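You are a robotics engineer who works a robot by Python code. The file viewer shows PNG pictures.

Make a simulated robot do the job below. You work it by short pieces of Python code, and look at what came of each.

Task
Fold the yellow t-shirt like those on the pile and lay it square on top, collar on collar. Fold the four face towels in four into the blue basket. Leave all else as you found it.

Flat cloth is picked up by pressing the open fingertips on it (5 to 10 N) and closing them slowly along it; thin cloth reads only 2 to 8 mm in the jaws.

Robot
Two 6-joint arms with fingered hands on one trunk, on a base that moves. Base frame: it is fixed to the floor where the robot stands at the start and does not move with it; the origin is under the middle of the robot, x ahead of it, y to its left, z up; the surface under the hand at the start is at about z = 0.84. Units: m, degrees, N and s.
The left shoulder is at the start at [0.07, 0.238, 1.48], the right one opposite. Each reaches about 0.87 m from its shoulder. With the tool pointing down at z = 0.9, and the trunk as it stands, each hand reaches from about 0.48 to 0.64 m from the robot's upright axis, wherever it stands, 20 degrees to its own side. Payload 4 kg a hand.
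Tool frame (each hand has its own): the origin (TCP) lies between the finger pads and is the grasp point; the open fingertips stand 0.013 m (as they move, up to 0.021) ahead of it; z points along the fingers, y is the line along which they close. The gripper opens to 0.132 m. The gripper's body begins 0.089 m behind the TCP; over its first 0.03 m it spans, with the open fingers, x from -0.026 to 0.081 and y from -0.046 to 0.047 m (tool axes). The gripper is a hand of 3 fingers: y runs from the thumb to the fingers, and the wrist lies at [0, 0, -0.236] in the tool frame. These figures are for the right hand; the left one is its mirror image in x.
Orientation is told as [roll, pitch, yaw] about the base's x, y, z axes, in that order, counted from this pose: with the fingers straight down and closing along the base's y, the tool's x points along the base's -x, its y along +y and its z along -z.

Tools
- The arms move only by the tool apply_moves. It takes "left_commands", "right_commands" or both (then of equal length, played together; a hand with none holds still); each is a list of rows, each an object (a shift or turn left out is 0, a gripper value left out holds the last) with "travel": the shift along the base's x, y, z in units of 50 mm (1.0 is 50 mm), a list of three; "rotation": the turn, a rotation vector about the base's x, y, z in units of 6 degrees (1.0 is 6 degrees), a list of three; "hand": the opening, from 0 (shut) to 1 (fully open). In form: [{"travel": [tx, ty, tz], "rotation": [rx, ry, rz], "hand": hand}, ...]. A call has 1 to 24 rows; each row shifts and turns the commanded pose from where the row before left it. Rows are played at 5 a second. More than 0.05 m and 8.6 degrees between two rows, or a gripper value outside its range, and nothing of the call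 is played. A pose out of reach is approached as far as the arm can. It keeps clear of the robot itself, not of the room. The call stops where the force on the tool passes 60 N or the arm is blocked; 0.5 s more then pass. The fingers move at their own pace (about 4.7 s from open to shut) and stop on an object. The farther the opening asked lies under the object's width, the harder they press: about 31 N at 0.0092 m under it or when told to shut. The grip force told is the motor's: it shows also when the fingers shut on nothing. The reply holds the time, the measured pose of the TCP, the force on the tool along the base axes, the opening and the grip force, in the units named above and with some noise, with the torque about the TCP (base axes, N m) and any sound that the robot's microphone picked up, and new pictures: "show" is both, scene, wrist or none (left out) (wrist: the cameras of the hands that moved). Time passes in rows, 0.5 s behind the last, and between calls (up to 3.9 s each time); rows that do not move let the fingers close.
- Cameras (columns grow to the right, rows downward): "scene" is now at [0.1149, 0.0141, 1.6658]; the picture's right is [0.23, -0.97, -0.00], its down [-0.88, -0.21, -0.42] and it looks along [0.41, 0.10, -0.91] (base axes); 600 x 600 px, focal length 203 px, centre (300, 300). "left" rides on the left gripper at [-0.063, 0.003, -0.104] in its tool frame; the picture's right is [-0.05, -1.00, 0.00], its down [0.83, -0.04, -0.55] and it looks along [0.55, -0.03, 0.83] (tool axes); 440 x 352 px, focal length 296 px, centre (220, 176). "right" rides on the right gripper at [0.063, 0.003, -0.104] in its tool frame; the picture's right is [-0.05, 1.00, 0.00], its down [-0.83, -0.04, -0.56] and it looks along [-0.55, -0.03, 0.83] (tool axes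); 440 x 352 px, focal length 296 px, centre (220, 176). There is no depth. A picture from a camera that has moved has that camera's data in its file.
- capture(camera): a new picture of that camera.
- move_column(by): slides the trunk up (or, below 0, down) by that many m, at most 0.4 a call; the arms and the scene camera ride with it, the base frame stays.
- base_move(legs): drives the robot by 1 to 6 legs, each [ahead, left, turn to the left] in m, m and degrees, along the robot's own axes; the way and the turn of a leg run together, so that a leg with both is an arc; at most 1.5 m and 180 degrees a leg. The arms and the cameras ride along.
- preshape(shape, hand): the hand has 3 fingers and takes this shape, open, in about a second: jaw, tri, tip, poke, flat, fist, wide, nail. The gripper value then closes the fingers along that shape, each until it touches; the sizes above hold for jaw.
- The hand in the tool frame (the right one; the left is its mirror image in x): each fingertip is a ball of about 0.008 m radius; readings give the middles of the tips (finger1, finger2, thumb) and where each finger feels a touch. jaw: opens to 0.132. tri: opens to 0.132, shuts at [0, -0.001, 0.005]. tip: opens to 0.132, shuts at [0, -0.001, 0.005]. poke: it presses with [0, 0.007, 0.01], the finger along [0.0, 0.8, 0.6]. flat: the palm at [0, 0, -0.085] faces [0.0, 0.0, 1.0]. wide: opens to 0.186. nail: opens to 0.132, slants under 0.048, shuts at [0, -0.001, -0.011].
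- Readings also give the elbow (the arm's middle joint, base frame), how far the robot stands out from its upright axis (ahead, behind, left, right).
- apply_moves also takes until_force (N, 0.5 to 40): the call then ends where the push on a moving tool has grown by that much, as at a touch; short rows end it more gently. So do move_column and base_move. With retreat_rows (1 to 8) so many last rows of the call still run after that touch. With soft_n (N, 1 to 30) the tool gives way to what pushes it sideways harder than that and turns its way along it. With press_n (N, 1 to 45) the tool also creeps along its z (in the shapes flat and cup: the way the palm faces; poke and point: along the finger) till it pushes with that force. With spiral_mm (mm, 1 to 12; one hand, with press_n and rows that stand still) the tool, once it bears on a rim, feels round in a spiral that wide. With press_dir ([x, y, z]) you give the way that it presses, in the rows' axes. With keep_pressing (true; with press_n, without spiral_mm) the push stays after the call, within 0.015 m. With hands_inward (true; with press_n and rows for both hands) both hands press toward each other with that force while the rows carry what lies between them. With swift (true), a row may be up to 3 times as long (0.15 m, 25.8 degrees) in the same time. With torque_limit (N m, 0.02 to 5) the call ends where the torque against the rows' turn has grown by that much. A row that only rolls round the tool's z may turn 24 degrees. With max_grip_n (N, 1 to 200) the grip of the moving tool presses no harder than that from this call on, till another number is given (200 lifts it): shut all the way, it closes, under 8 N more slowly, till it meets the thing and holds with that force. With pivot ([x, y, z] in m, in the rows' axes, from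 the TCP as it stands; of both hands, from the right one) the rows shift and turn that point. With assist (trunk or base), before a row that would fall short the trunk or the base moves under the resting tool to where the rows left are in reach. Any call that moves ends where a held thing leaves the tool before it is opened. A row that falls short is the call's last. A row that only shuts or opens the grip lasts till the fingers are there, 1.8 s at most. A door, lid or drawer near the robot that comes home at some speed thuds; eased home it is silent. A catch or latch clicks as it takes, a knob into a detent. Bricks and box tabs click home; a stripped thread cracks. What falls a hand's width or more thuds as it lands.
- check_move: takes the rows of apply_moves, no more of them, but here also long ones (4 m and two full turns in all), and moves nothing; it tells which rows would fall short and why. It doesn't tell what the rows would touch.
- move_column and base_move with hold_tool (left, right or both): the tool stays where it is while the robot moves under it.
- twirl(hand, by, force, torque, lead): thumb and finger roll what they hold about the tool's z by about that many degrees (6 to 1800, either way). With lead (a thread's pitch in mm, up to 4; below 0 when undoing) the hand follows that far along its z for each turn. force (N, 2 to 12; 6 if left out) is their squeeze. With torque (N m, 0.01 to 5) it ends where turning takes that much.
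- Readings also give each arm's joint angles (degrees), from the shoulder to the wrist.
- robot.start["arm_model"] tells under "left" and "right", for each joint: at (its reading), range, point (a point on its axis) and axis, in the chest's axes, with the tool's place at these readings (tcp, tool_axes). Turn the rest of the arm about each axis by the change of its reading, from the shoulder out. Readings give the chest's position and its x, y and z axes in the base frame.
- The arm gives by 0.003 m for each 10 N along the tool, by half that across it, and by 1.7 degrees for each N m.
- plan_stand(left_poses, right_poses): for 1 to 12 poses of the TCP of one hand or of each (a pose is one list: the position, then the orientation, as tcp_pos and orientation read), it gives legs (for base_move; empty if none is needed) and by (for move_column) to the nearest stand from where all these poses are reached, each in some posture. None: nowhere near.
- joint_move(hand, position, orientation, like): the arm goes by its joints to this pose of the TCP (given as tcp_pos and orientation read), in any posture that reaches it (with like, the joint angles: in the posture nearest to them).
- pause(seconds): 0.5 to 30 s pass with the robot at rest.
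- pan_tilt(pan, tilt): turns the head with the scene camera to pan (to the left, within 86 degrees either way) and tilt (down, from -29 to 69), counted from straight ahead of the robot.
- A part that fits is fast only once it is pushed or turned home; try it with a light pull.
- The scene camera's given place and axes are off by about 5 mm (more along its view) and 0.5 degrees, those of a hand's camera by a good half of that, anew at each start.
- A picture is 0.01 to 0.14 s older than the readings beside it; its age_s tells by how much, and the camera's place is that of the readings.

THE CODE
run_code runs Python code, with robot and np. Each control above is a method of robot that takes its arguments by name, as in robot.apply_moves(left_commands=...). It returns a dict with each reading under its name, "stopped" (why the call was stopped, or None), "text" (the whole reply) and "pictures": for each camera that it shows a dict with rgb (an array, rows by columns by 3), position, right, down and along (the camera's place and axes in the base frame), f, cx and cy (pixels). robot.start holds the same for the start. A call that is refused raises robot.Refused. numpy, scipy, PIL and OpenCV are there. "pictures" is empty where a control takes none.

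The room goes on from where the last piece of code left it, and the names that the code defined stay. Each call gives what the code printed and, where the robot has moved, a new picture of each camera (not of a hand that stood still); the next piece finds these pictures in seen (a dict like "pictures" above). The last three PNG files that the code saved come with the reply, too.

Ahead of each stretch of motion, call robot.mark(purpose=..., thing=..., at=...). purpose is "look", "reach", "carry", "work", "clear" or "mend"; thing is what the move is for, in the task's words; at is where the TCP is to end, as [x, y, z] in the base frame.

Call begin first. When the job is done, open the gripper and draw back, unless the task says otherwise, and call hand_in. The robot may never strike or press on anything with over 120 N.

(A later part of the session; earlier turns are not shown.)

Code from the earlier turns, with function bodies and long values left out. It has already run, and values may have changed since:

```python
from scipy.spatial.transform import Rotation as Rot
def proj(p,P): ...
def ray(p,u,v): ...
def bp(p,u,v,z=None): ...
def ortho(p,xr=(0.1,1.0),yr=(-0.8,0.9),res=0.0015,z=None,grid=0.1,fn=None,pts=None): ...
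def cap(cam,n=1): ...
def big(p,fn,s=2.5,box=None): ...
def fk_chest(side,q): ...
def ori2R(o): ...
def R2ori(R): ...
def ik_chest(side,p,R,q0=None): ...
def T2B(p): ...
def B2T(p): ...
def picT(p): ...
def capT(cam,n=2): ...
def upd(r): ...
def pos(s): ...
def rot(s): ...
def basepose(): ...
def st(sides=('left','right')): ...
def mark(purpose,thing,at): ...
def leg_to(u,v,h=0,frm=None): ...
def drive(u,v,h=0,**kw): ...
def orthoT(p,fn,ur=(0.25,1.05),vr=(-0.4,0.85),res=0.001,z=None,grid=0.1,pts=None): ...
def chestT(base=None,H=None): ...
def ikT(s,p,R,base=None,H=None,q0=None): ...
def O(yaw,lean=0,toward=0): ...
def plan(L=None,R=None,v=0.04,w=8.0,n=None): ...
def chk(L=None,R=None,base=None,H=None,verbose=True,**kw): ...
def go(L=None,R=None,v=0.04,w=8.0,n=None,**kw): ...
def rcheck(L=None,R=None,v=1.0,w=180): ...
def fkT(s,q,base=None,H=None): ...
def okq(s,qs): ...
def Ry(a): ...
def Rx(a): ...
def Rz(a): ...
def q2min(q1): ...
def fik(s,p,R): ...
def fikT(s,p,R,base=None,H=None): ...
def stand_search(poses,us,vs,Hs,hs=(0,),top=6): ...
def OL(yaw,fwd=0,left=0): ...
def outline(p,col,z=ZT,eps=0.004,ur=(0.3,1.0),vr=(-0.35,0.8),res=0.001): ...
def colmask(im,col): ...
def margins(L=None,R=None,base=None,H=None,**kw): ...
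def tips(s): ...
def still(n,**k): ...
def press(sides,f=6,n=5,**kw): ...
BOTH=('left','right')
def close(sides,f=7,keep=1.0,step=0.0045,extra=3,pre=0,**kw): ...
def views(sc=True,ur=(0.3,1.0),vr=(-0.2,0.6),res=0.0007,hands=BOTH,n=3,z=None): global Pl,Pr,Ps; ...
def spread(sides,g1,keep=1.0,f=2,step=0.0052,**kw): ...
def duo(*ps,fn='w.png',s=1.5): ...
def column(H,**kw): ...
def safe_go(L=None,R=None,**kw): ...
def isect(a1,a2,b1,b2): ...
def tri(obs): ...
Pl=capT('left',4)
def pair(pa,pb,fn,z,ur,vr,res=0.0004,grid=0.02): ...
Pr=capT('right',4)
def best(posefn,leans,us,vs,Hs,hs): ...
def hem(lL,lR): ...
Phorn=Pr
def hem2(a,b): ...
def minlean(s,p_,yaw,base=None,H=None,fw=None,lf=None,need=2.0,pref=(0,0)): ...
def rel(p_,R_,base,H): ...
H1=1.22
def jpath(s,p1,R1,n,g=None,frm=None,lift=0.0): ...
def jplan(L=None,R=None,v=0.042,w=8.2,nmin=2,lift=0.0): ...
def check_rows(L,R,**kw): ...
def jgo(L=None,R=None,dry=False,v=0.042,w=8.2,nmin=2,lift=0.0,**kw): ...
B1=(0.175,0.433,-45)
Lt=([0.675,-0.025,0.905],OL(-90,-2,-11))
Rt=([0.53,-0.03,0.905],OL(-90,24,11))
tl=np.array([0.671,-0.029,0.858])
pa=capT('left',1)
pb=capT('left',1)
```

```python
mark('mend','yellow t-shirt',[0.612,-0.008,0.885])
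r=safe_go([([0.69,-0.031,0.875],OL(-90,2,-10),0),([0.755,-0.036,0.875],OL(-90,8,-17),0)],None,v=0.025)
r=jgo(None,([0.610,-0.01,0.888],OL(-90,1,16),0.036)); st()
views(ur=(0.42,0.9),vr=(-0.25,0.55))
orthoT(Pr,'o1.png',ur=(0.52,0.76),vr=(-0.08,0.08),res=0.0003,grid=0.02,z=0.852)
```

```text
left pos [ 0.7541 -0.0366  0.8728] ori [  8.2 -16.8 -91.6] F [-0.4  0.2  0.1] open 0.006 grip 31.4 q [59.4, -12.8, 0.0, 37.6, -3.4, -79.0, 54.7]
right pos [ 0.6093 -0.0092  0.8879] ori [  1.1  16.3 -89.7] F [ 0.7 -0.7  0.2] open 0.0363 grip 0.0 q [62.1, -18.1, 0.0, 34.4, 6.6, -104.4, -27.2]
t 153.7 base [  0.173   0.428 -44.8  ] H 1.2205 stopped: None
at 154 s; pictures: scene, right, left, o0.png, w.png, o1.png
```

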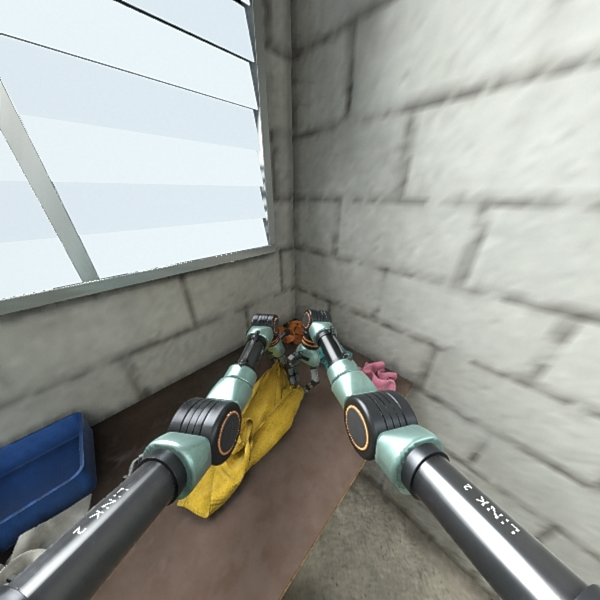

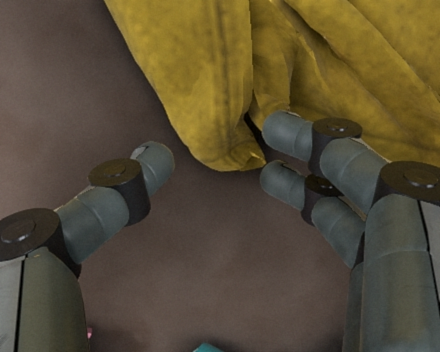

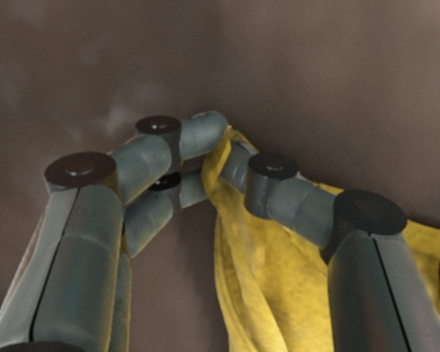

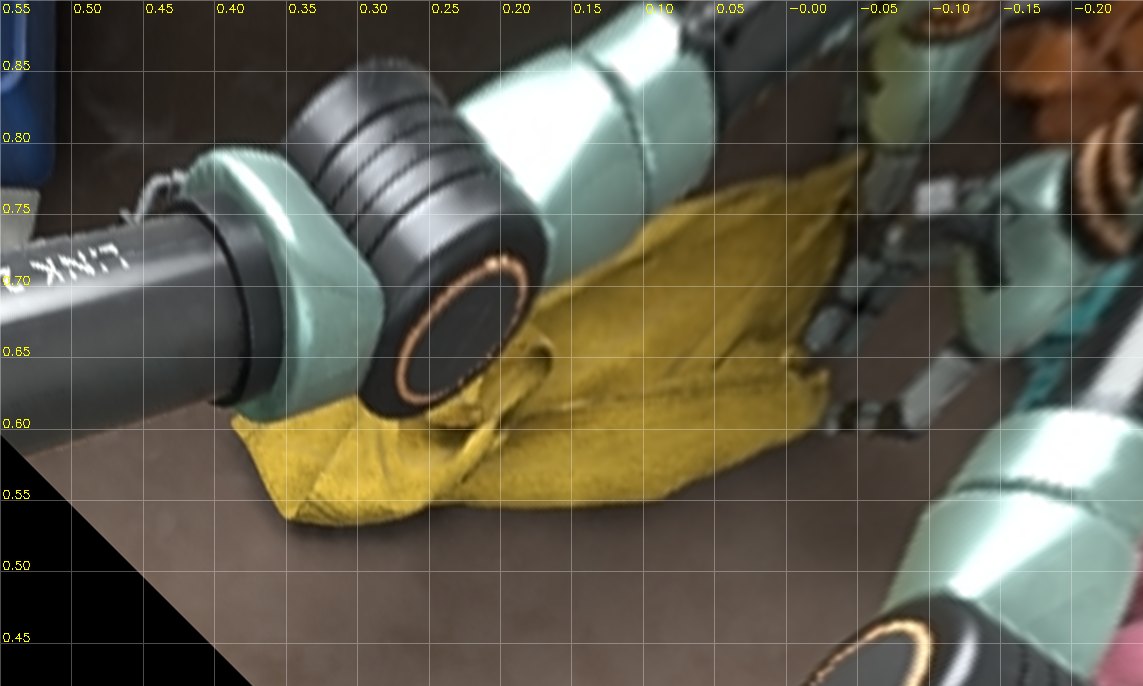

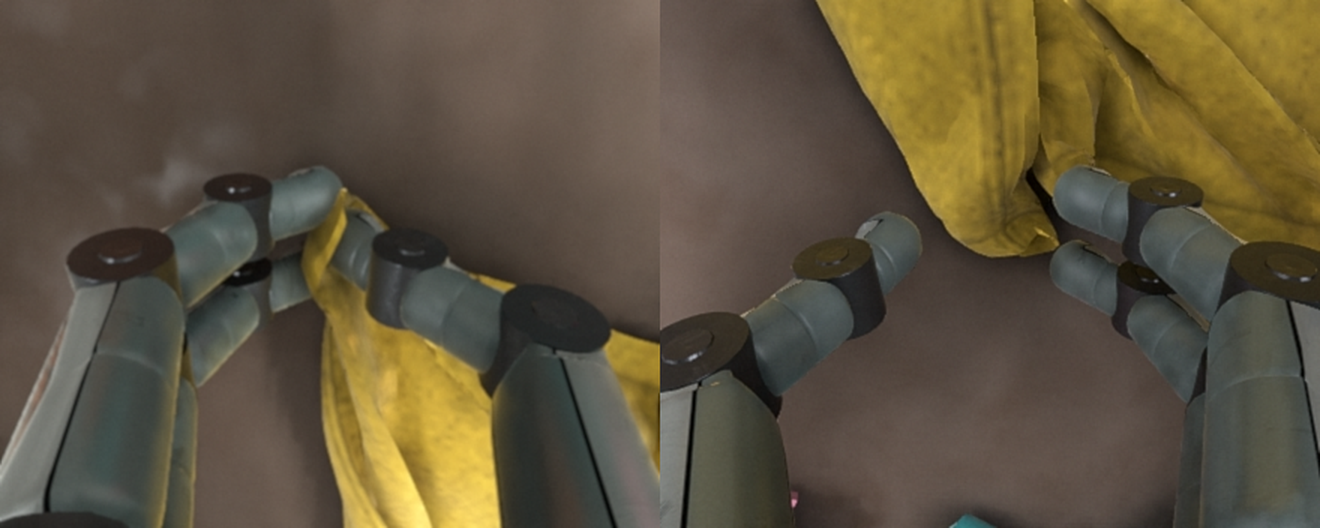

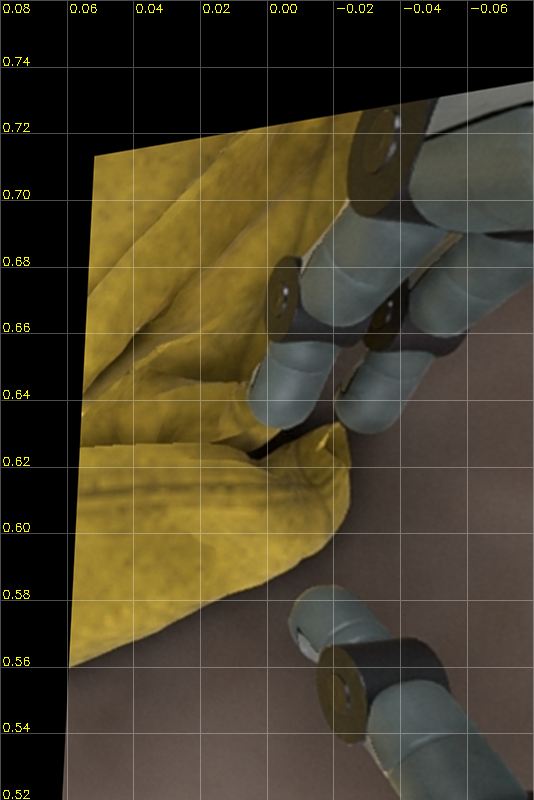

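```python
tr=np.array([0.608,-0.015,0.86])
r=safe_go(None,[(tr,OL(-90,3,14),0.034)],v=0.02)
r=press(['right'],f=5,n=4); st(['right']); print(tips('right').round(4))
pa=capT('right',1)
r=close(['right'],f=5,keep=0,extra=2); st(['right'])
pb=capT('right',1); duo(pa,pb)
for p_ in ([0.6,-0.02,0.88],[0.55,-0.03,0.885],[0.50,-0.04,0.885]): print(minlean('right',p_,-90,need=2))
print(minlean('left',[0.785,-0.04,0.885],-90,need=2))
```

```text
right pos [ 0.608  -0.0149  0.8564] ori [  3.1  13.8 -90. ] F [-0.3 -0.4  4.9] open 0.0352 grip 0.1 q [57.4, -18.0, 0.0, 37.9, 3.9, -100.4, -28.4]
t 155.6 base [  0.173   0.428 -44.8  ] H 1.2206 stopped: None
[[ 0.6333 -0.0024  0.8559]
 [ 0.6329 -0.026   0.8497]
 [ 0.5822 -0.0142  0.8512]]
right pos [ 0.6094 -0.0136  0.8547] ori [  3.4  13.7 -89.9] F [ 2.8 -1.   5.3] open 0.0099 grip 30.9 q [57.0, -18.2, 0.0, 38.3, 3.8, -100.1, -28.4]
t 158.7 base [  0.173   0.428 -44.8  ] H 1.2205 stopped: None
(np.float64(12.649110640673518), np.int64(-4), np.int64(12))
(np.float64(16.97056274847714), np.int64(-12), np.int64(12))
(np.float64(21.540659228538015), np.int64(20), np.int64(8))
(np.float64(20.0), np.int64(12), np.int64(-16))
at 159 s; pictures: scene, right, w.png
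```

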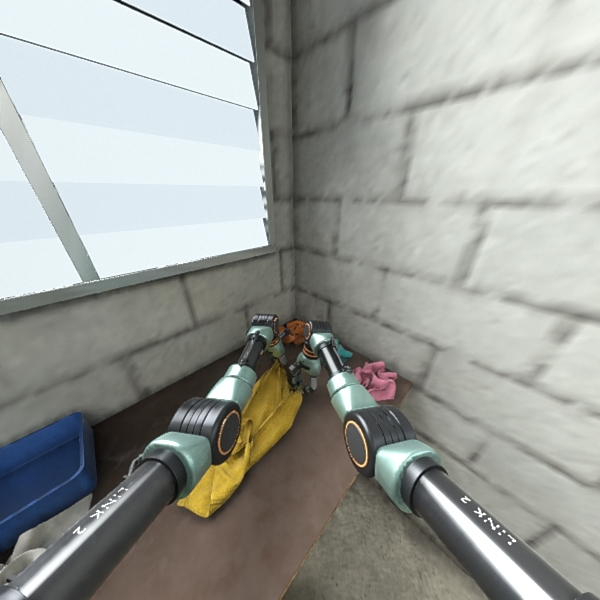

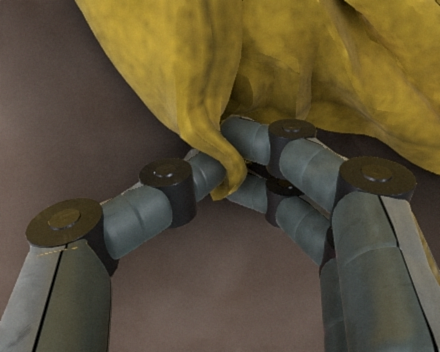

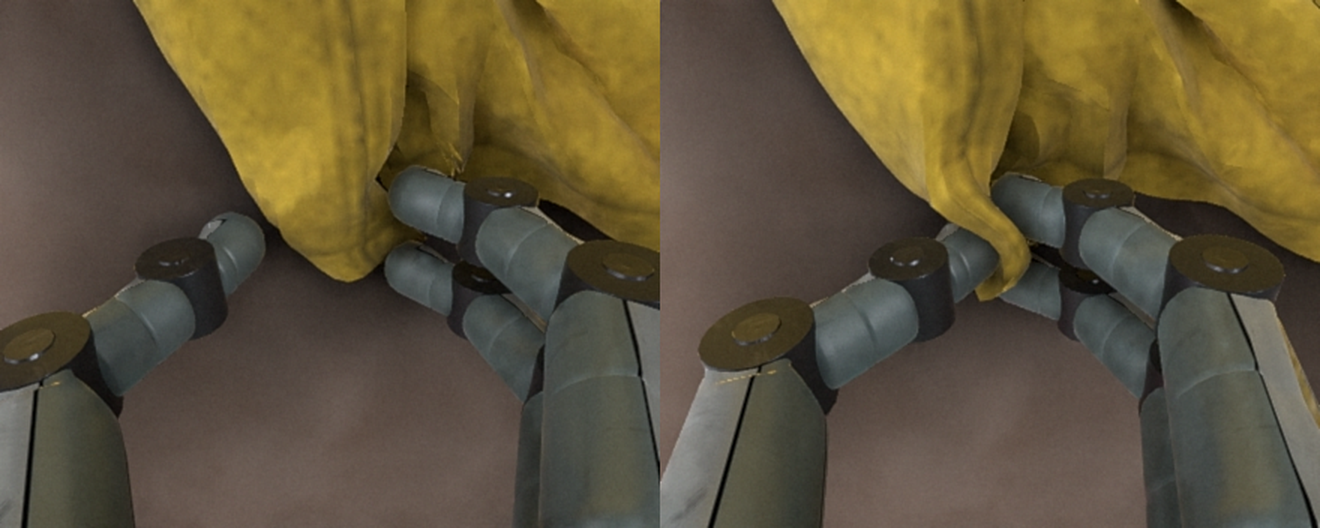

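```python
mark('mend','yellow t-shirt',[0.52,-0.024,0.885])
L=[([0.758,-0.036,0.885],OL(-90,9,-17),0),([0.765,-0.036,0.89],OL(-90,10,-17),0),([0.77,-0.036,0.888],OL(-90,11,-17),0)]
R=[([0.60,-0.016,0.88],OL(-90,2,15),0),([0.56,-0.02,0.89],OL(-90,14,16),0),([0.525,-0.024,0.886],OL(-90,21,12),0)]
print(margins(L,R))
r=safe_go(L,R,v=0.025,w=7); st()
views(ur=(0.42,0.9),vr=(-0.25,0.55))
```

```text
{'left': (7.1, 0, 5), 'right': (1.1, 4, 5)}
left pos [ 0.7685 -0.0367  0.8881] ori [ 11.1 -17.1 -91.6] F [-2.3  0.4 -0.4] open 0.0057 grip 31.3 q [60.2, -12.6, 0.0, 38.4, -5.3, -78.7, 55.0]
right pos [ 0.523  -0.0235  0.8838] ori [ 21.2  11.6 -87.7] F [2.4 1.  0.9] open 0.0053 grip 18.8 q [30.1, -12.0, 0.0, 90.9, 12.9, -112.1, -34.0]
t 160.4 base [  0.173   0.428 -44.8  ] H 1.2205 stopped: None
at 161 s; pictures: scene, right, left, o0.png, w.png
```

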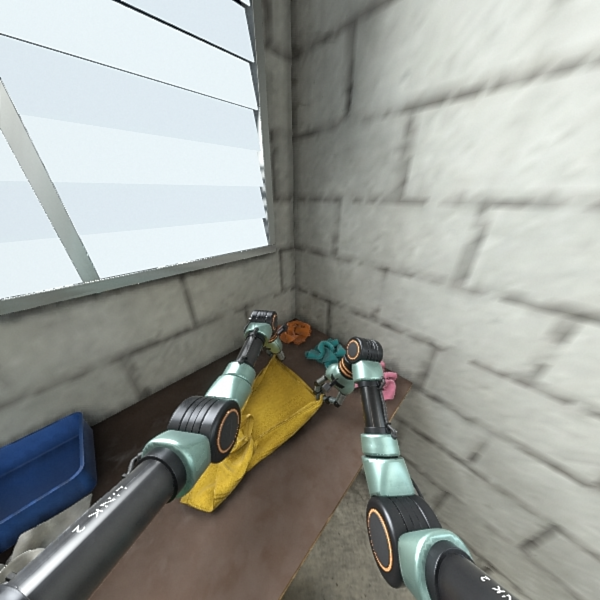

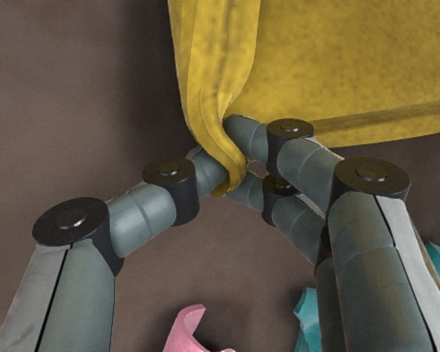

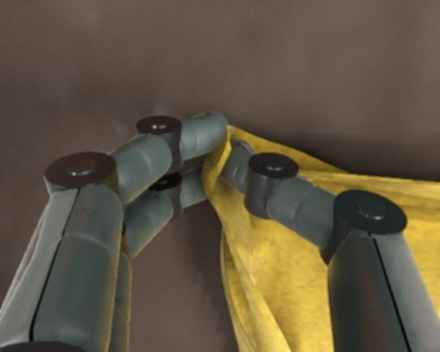

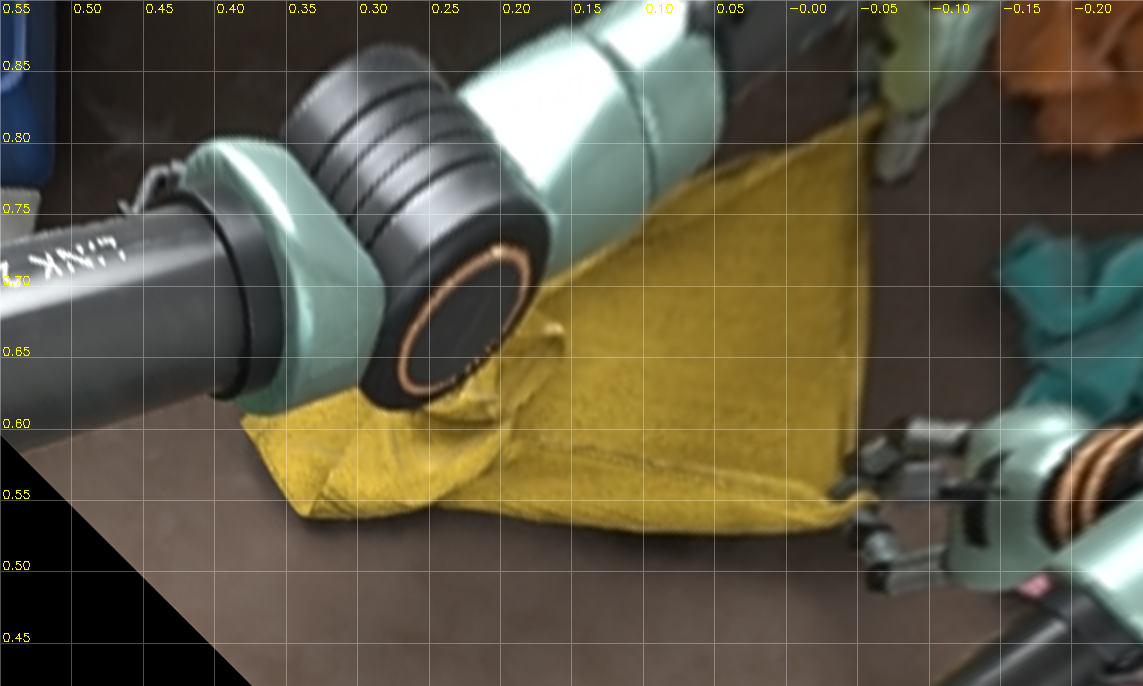

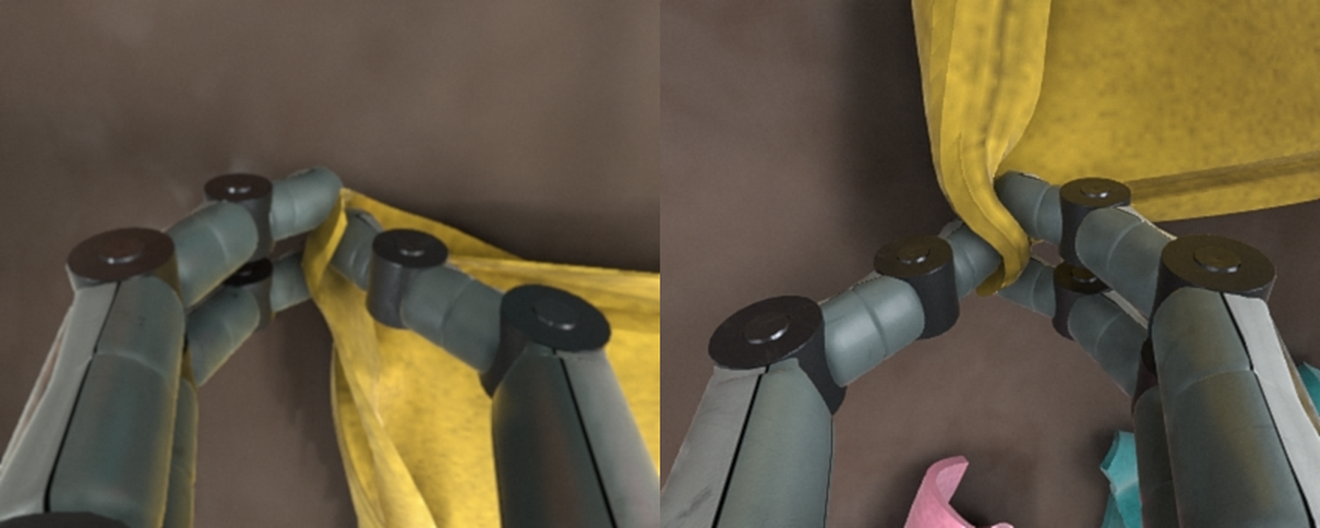

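```python
mark('work','yellow t-shirt',[0.58,-0.024,0.868])
L=[([0.766,-0.038,0.863],OL(-90,10,-16),0),([0.765,-0.038,0.863],None,0),([0.765,-0.038,0.863],None,0)]
R=[([0.526,-0.028,0.866],OL(-90,17,11),0),([0.553,-0.028,0.874],OL(-90,8,15),0),([0.582,-0.027,0.868],OL(-90,-6,14),0)]
print(margins(L,R))
r=safe_go(L,R,v=0.015,w=6); st()
pa=capT('right',1)
R=[([0.585,-0.027,0.868],None,0.026),([0.612,-0.027,0.872],OL(-90,-4,14),0.034),([0.60,-0.035,0.90],OL(-90,0,17),0.04)]
print(margins(None,R))
r=safe_go(None,R,v=0.025,n=[5,2,2]); st(['right'])
views(ur=(0.42,0.9),vr=(-0.25,0.55)); duo(pa,Pr)
```

```text
{'left': (4.2, 0, 5), 'right': (0.1, 4, 5)}
left pos [ 0.7663 -0.0369  0.8628] ori [ 10.4 -15.8 -91.5] F [0.  0.  0.2] open 0.0057 grip 31.5 q [61.7, -12.6, 0.0, 31.3, -5.4, -74.6, 55.6]
right pos [ 0.5841 -0.0283  0.8668] ori [ -6.3  14.1 -90.9] F [ 0.5 -0.8  0.1] open 0.0023 grip 14.3 q [68.7, -16.8, 0.0, 18.7, 3.4, -100.2, -28.3]
t 163.9 base [  0.173   0.428 -44.8  ] H 1.2205 stopped: None
{'right': (-18.5, 1, 3)}
right hand would fall short: row 2 (row 2: the arm is stretched; short by 0.024 m and 2.0 degrees; another posture of the arm reaches the last pose; with assist the robot looks for a place from which the rows are in reach)
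right fingertips at the last pose, as now bent (base frame): [[0.583, -0.174, 0.9], [0.575, -0.196, 0.894], [0.567, -0.183, 0.899]]
{'right': (-18.5, 1, 3)}
Traceback (most recent call last):
  File "code61", line 10, in <module>
    r=safe_go(None,R,v=0.025,n=[5,2,2]); st(['right'])
  File "code31", line 9, in safe_go
    print(c['text']); print(margins(L,R)); raise RuntimeError('out of reach')
                                           ^^^^^^^^^^^^^^^^^^^^^^^^^^^^^^^^^^
RuntimeError: out of reach
at 164 s; pictures: scene, right, left
```

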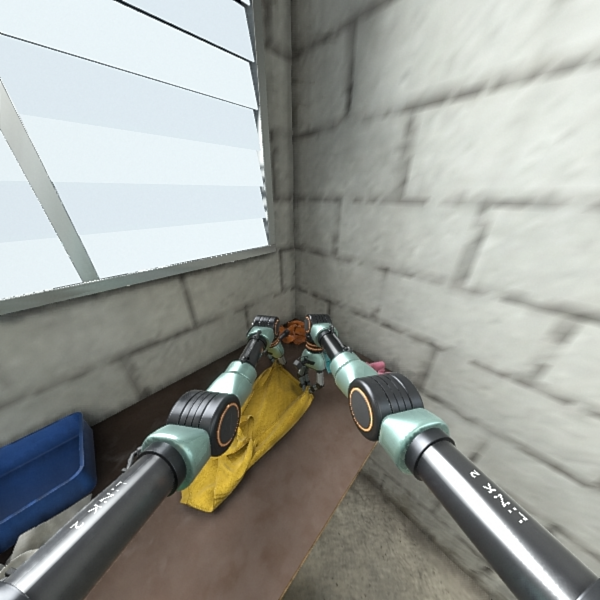

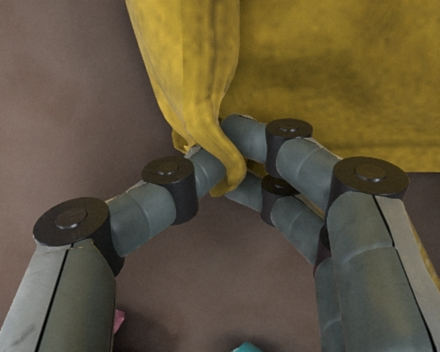

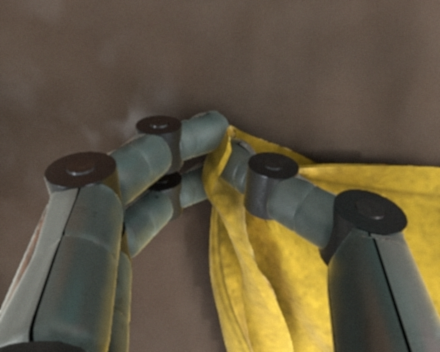

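```python
print([bp(pa,*uv,0.85).round(3).tolist() for uv in [(126,2),(150,80),(175,148),(400,170)]])
R=[([0.586,-0.028,0.868],OL(-90,-3,14),0.026),([0.61,-0.028,0.873],OL(-90,3,14),0.034),([0.59,-0.035,0.90],OL(-90,3,17),0.04)]
print(margins(None,R))
r=safe_go(None,R,v=0.025,n=[5,2,2]); st(['right'])
views(ur=(0.42,0.9),vr=(-0.25,0.55))
orthoT(Pr,'o1.png',ur=(0.50,0.76),vr=(-0.08,0.08),res=0.0003,grid=0.02,z=0.85)
```

```text
[[0.546, 0.034, 0.85], [0.552, 0.003, 0.85], [0.561, -0.027, 0.85], [0.661, -0.038, 0.85]]
{'right': (3.5, 1, 3)}
right pos [ 0.5881 -0.0343  0.9012] ori [  3.3  16.8 -89.3] F [ 0.4 -0.3  0.5] open 0.0384 grip 0.1 q [58.3, -14.9, 0.0, 44.8, 8.6, -109.8, -29.5]
t 166.2 base [  0.173   0.428 -44.8  ] H 1.2205 stopped: None
at 166 s; pictures: scene, right, o0.png, w.png, o1.png
```

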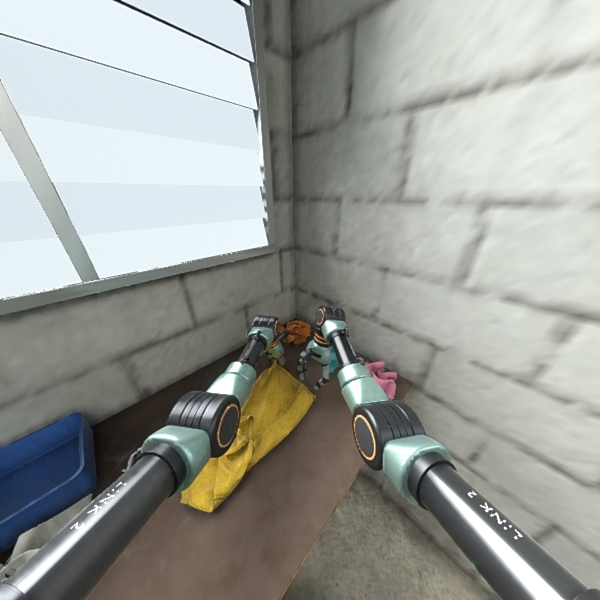

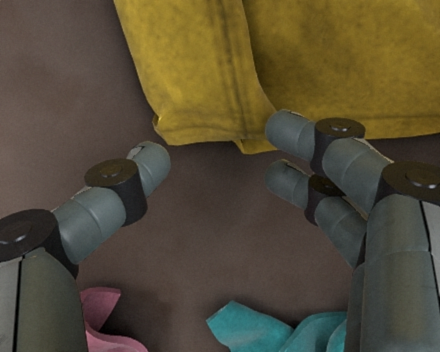

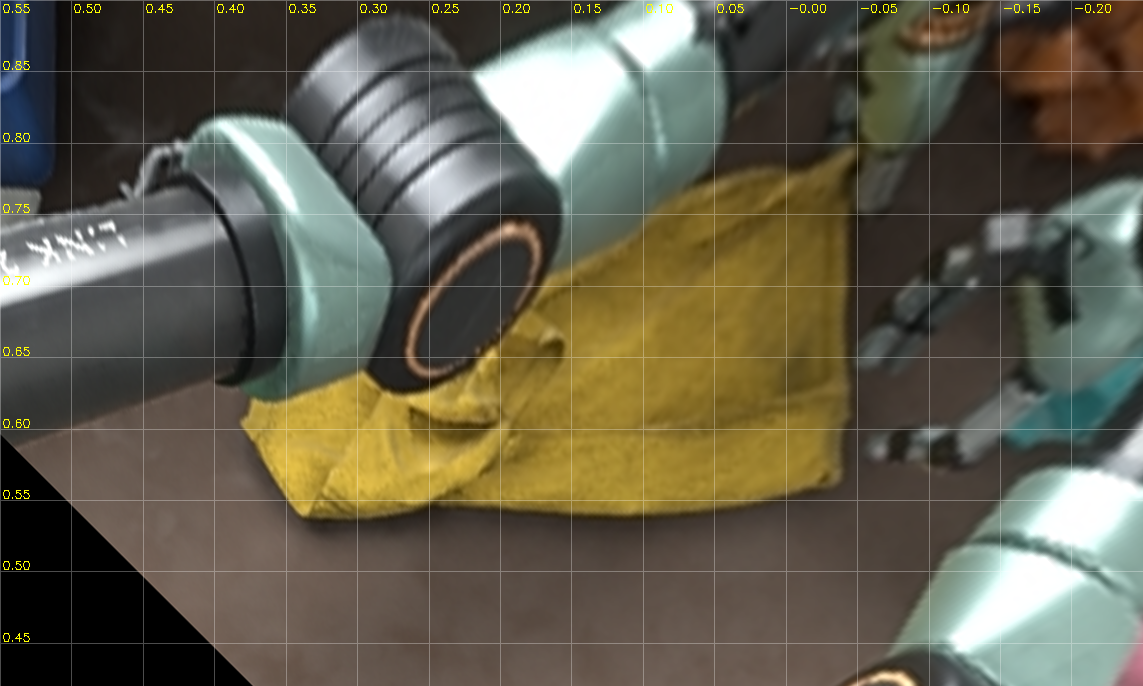

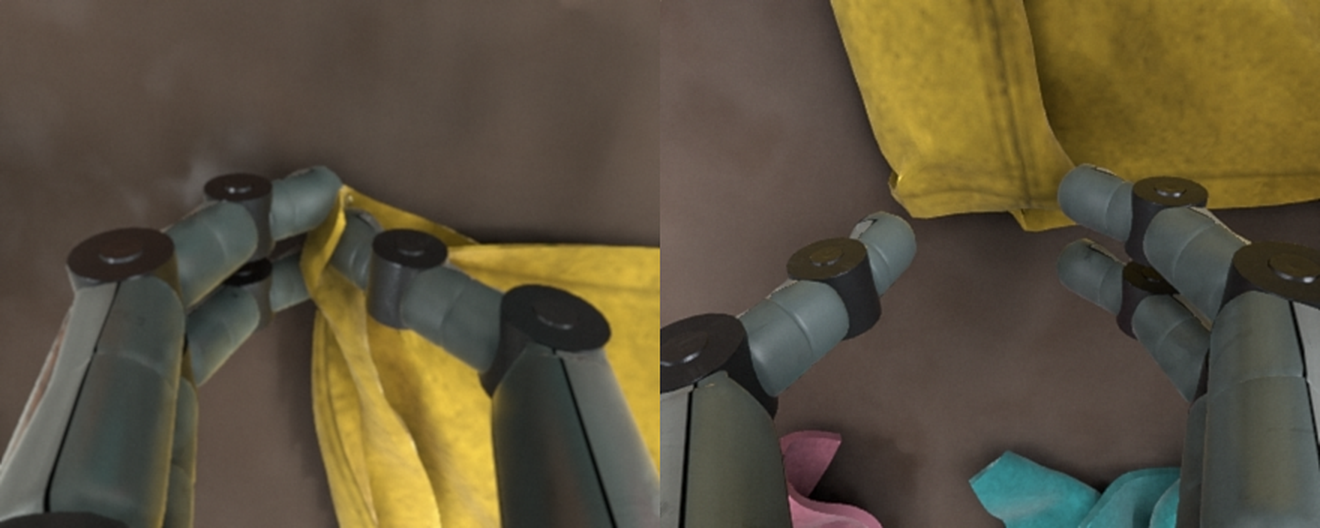

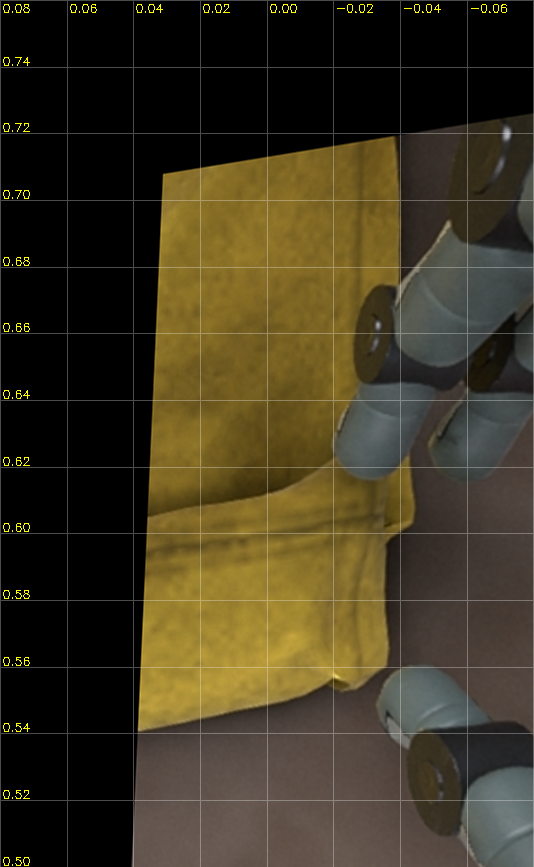

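```python
mark('work','yellow t-shirt',[0.68,-0.035,0.868])
print(minlean('right',[0.555,-0.022,0.89],-90,need=1.5),minlean('left',[0.68,-0.035,0.868],-90,need=1.5,pref=(10,-10)))
L=[([0.745,-0.036,0.876],OL(-90,10,-16),0),([0.71,-0.036,0.878],OL(-90,6,-13),0),([0.682,-0.035,0.868],OL(-90,2,-11),0)]
R=[([0.572,-0.032,0.898],OL(-90,4,18),0.036),([0.56,-0.03,0.893],OL(-90,8,18),0.036),([0.548,-0.028,0.89],OL(-90,14,17),0.036)]
print(margins(L,R))
r=safe_go(L,R,v=0.015,w=6); st()
views(ur=(0.42,0.9),vr=(-0.25,0.55))
orthoT(Pl,'o1.png',ur=(0.52,0.8),vr=(-0.08,0.25),res=0.0004,grid=0.02,z=0.85)
```

```text
(np.float64(20.0), np.int64(-12), np.int64(16)) (np.float64(10.198039027185569), np.int64(0), np.int64(-12))
{'left': (1.4, 2, 3), 'right': (1.2, 1, 3)}
left pos [ 0.6821 -0.0353  0.8682] ori [  2.1 -11.1 -90.4] F [ 0.2 -0.1  0.2] open 0.0057 grip 31.5 q [56.6, -18.3, 0.0, 42.0, -6.1, -89.0, 58.8]
right pos [ 0.549  -0.0278  0.8893] ori [ 13.8  16.9 -88.1] F [0.4 0.1 0.7] open 0.0359 grip 0.1 q [41.0, -12.3, 0.0, 73.9, 13.6, -114.1, -31.0]
t 168.9 base [  0.173   0.428 -44.8  ] H 1.2205 stopped: None
at 169 s; pictures: scene, right, left, o0.png, w.png, o1.png
```

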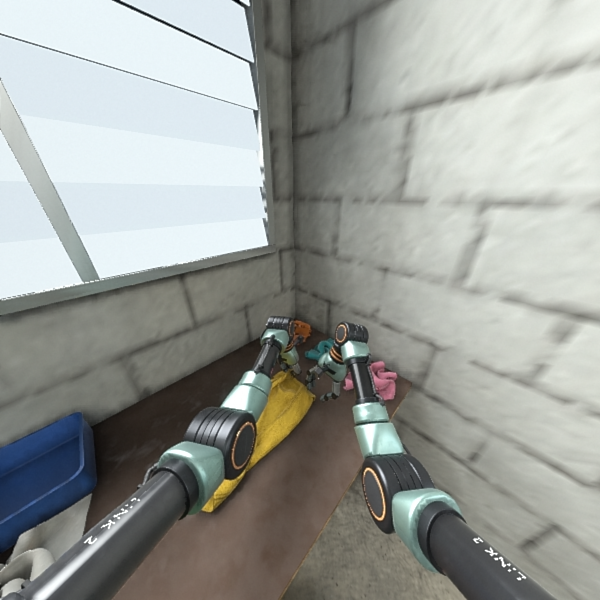

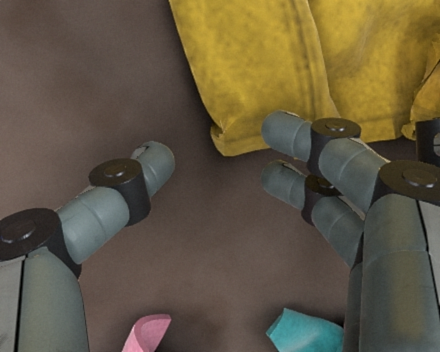

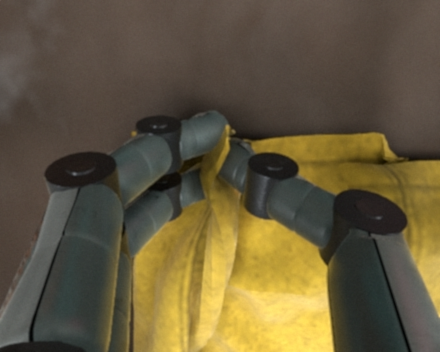

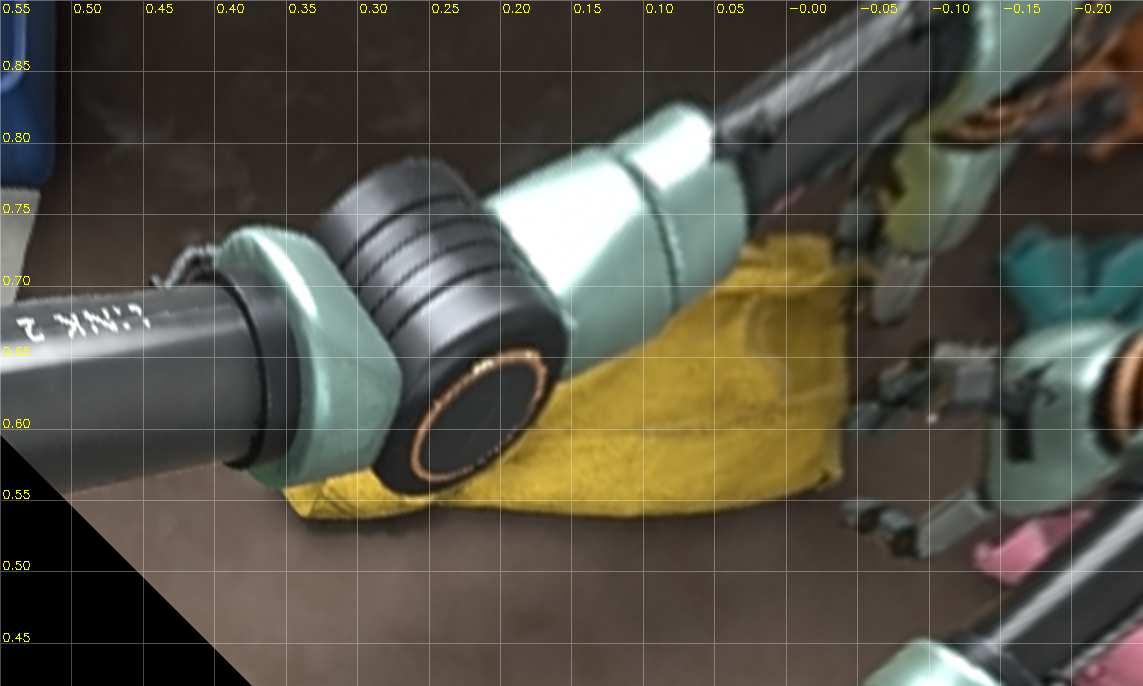

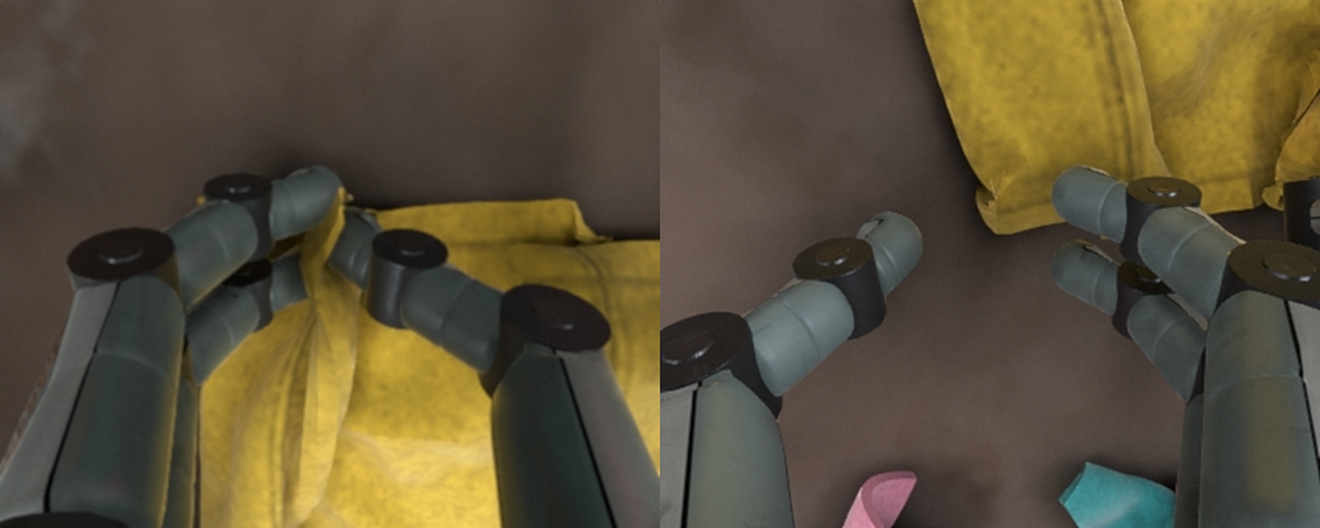

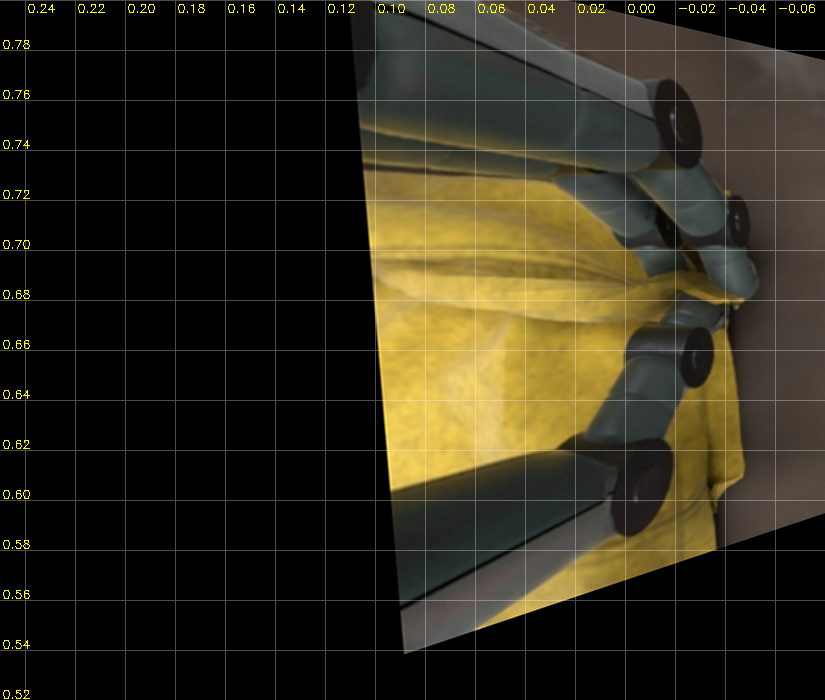

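```python
L=[([0.674,-0.035,0.867],OL(-90,0,-11),0),([0.673,-0.035,0.868],None,0.026),([0.655,-0.036,0.874],OL(-90,-4,-11),0.03),([0.675,-0.03,0.897],OL(-90,-2,-12),0.038),([0.706,-0.022,0.89],OL(-90,-1,-11),0.038)]
R=[(pos('right')+[-0.008,0,0],OL(-90,17,16),0.036)]*5
print(margins(L,R))
r=safe_go(L,R,v=0.025,n=[1,5,2,2,2]); st()
views(ur=(0.42,0.9),vr=(-0.25,0.55))
orthoT(Pl,'o1.png',ur=(0.52,0.8),vr=(-0.08,0.25),res=0.0004,grid=0.02,z=0.85)
```

```text
{'left': (1.1, 2, 5), 'right': (2.2, 1, 5)}
left pos [ 0.706  -0.0225  0.8906] ori [ -1.  -11.  -89.9] F [-0.  -0.2  0. ] open 0.037 grip 0.2 q [60.5, -14.5, 0.0, 39.8, -0.3, -92.2, 57.0]
right pos [ 0.5405 -0.0279  0.8898] ori [ 17.8  15.7 -87.5] F [0.3 0.3 0.7] open 0.0359 grip 0.0 q [36.9, -11.5, 0.0, 80.7, 15.4, -113.4, -31.7]
t 172.4 base [  0.173   0.428 -44.8  ] H 1.2205 stopped: None
at 172 s; pictures: scene, right, left, o0.png, w.png, o1.png
```

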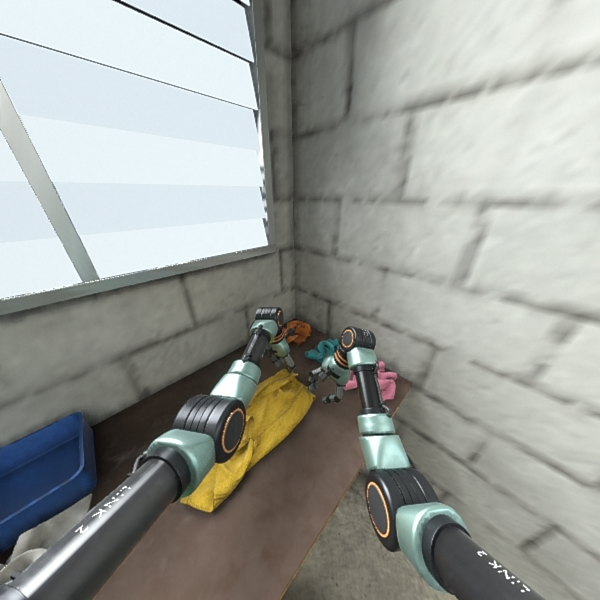

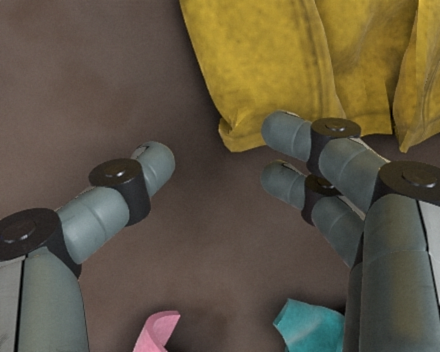

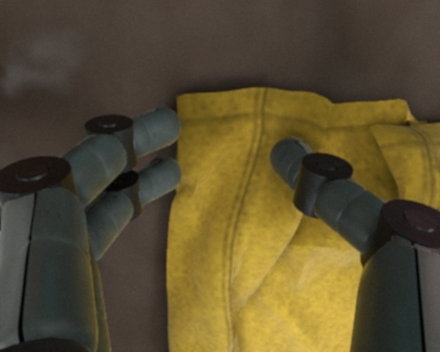

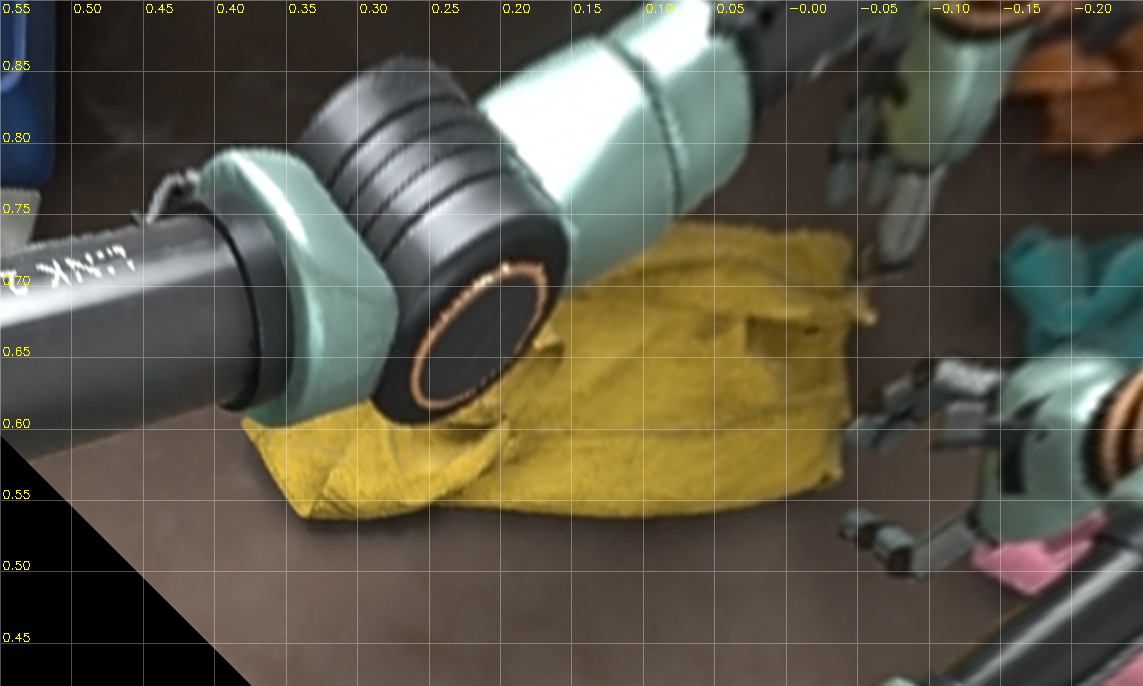

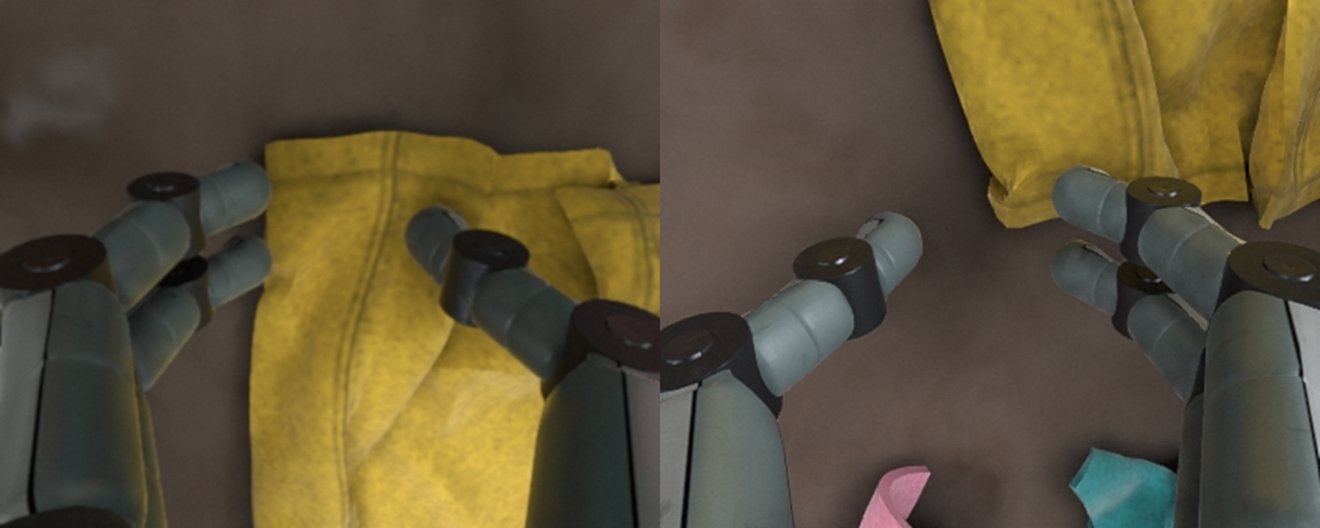

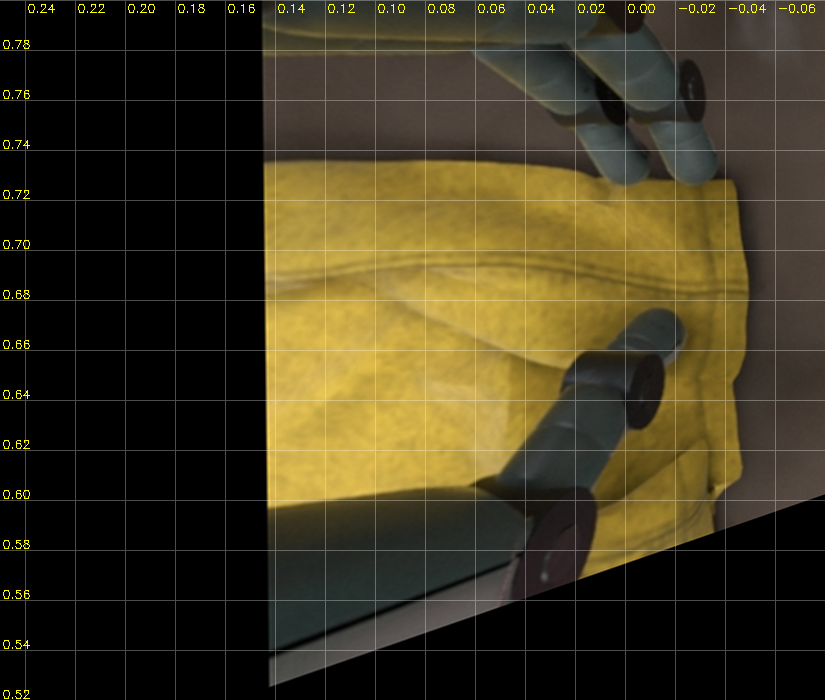

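```python
tl=np.array([0.712,-0.025,0.862]); tr=np.array([0.571,-0.02,0.862])
L=[(tl+[0,0,0.016],OL(-90,-2,-9),0.036),(tl,OL(-90,-2,-8),0.036)]; R=[(tr+[-0.003,0,0.018],OL(-90,9,18),0.036),(tr,OL(-90,7,15),0.036)]
print(margins(L,R))
mark('work','yellow t-shirt',tl)
r=safe_go(L,R,v=0.018,w=6)
r=press(BOTH,f=7,n=5); st(); print(tips('left').round(4),tips('right').round(4))
pa,pb=capT('left',1),capT('right',1)
r=close(BOTH,f=7,keep=0,extra=2); st()
duo(pa,pb)
```

```text
{'left': (-13.0, 2, 3), 'right': (1.3, 2, 3)}
left hand would fall short: row 2 (row 2: the arm is stretched; short by 0.007 m and 0.0 degrees; the last pose is in reach with the trunk moved by -0.05 m; with assist the robot looks for a place from which the rows are in reach)
left fingertips at the last pose, as now bent (base frame): [[0.705, -0.222, 0.856], [0.711, -0.199, 0.854], [0.655, -0.197, 0.858]]
right fingertips at the last pose, as now bent (base frame): [[0.576, -0.158, 0.863], [0.571, -0.18, 0.857], [0.523, -0.155, 0.854]]
{'left': (-13.0, 2, 3), 'right': (1.3, 2, 3)}
Traceback (most recent call last):
  File "code65", line 6, in <module>
    r=safe_go(L,R,v=0.018,w=6)
  File "code31", line 9, in safe_go
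    print(c['text']); print(margins(L,R)); raise RuntimeError('out of reach')
                                           ^^^^^^^^^^^^^^^^^^^^^^^^^^^^^^^^^^
RuntimeError: out of reach
at 172 s; pictures: scene
```

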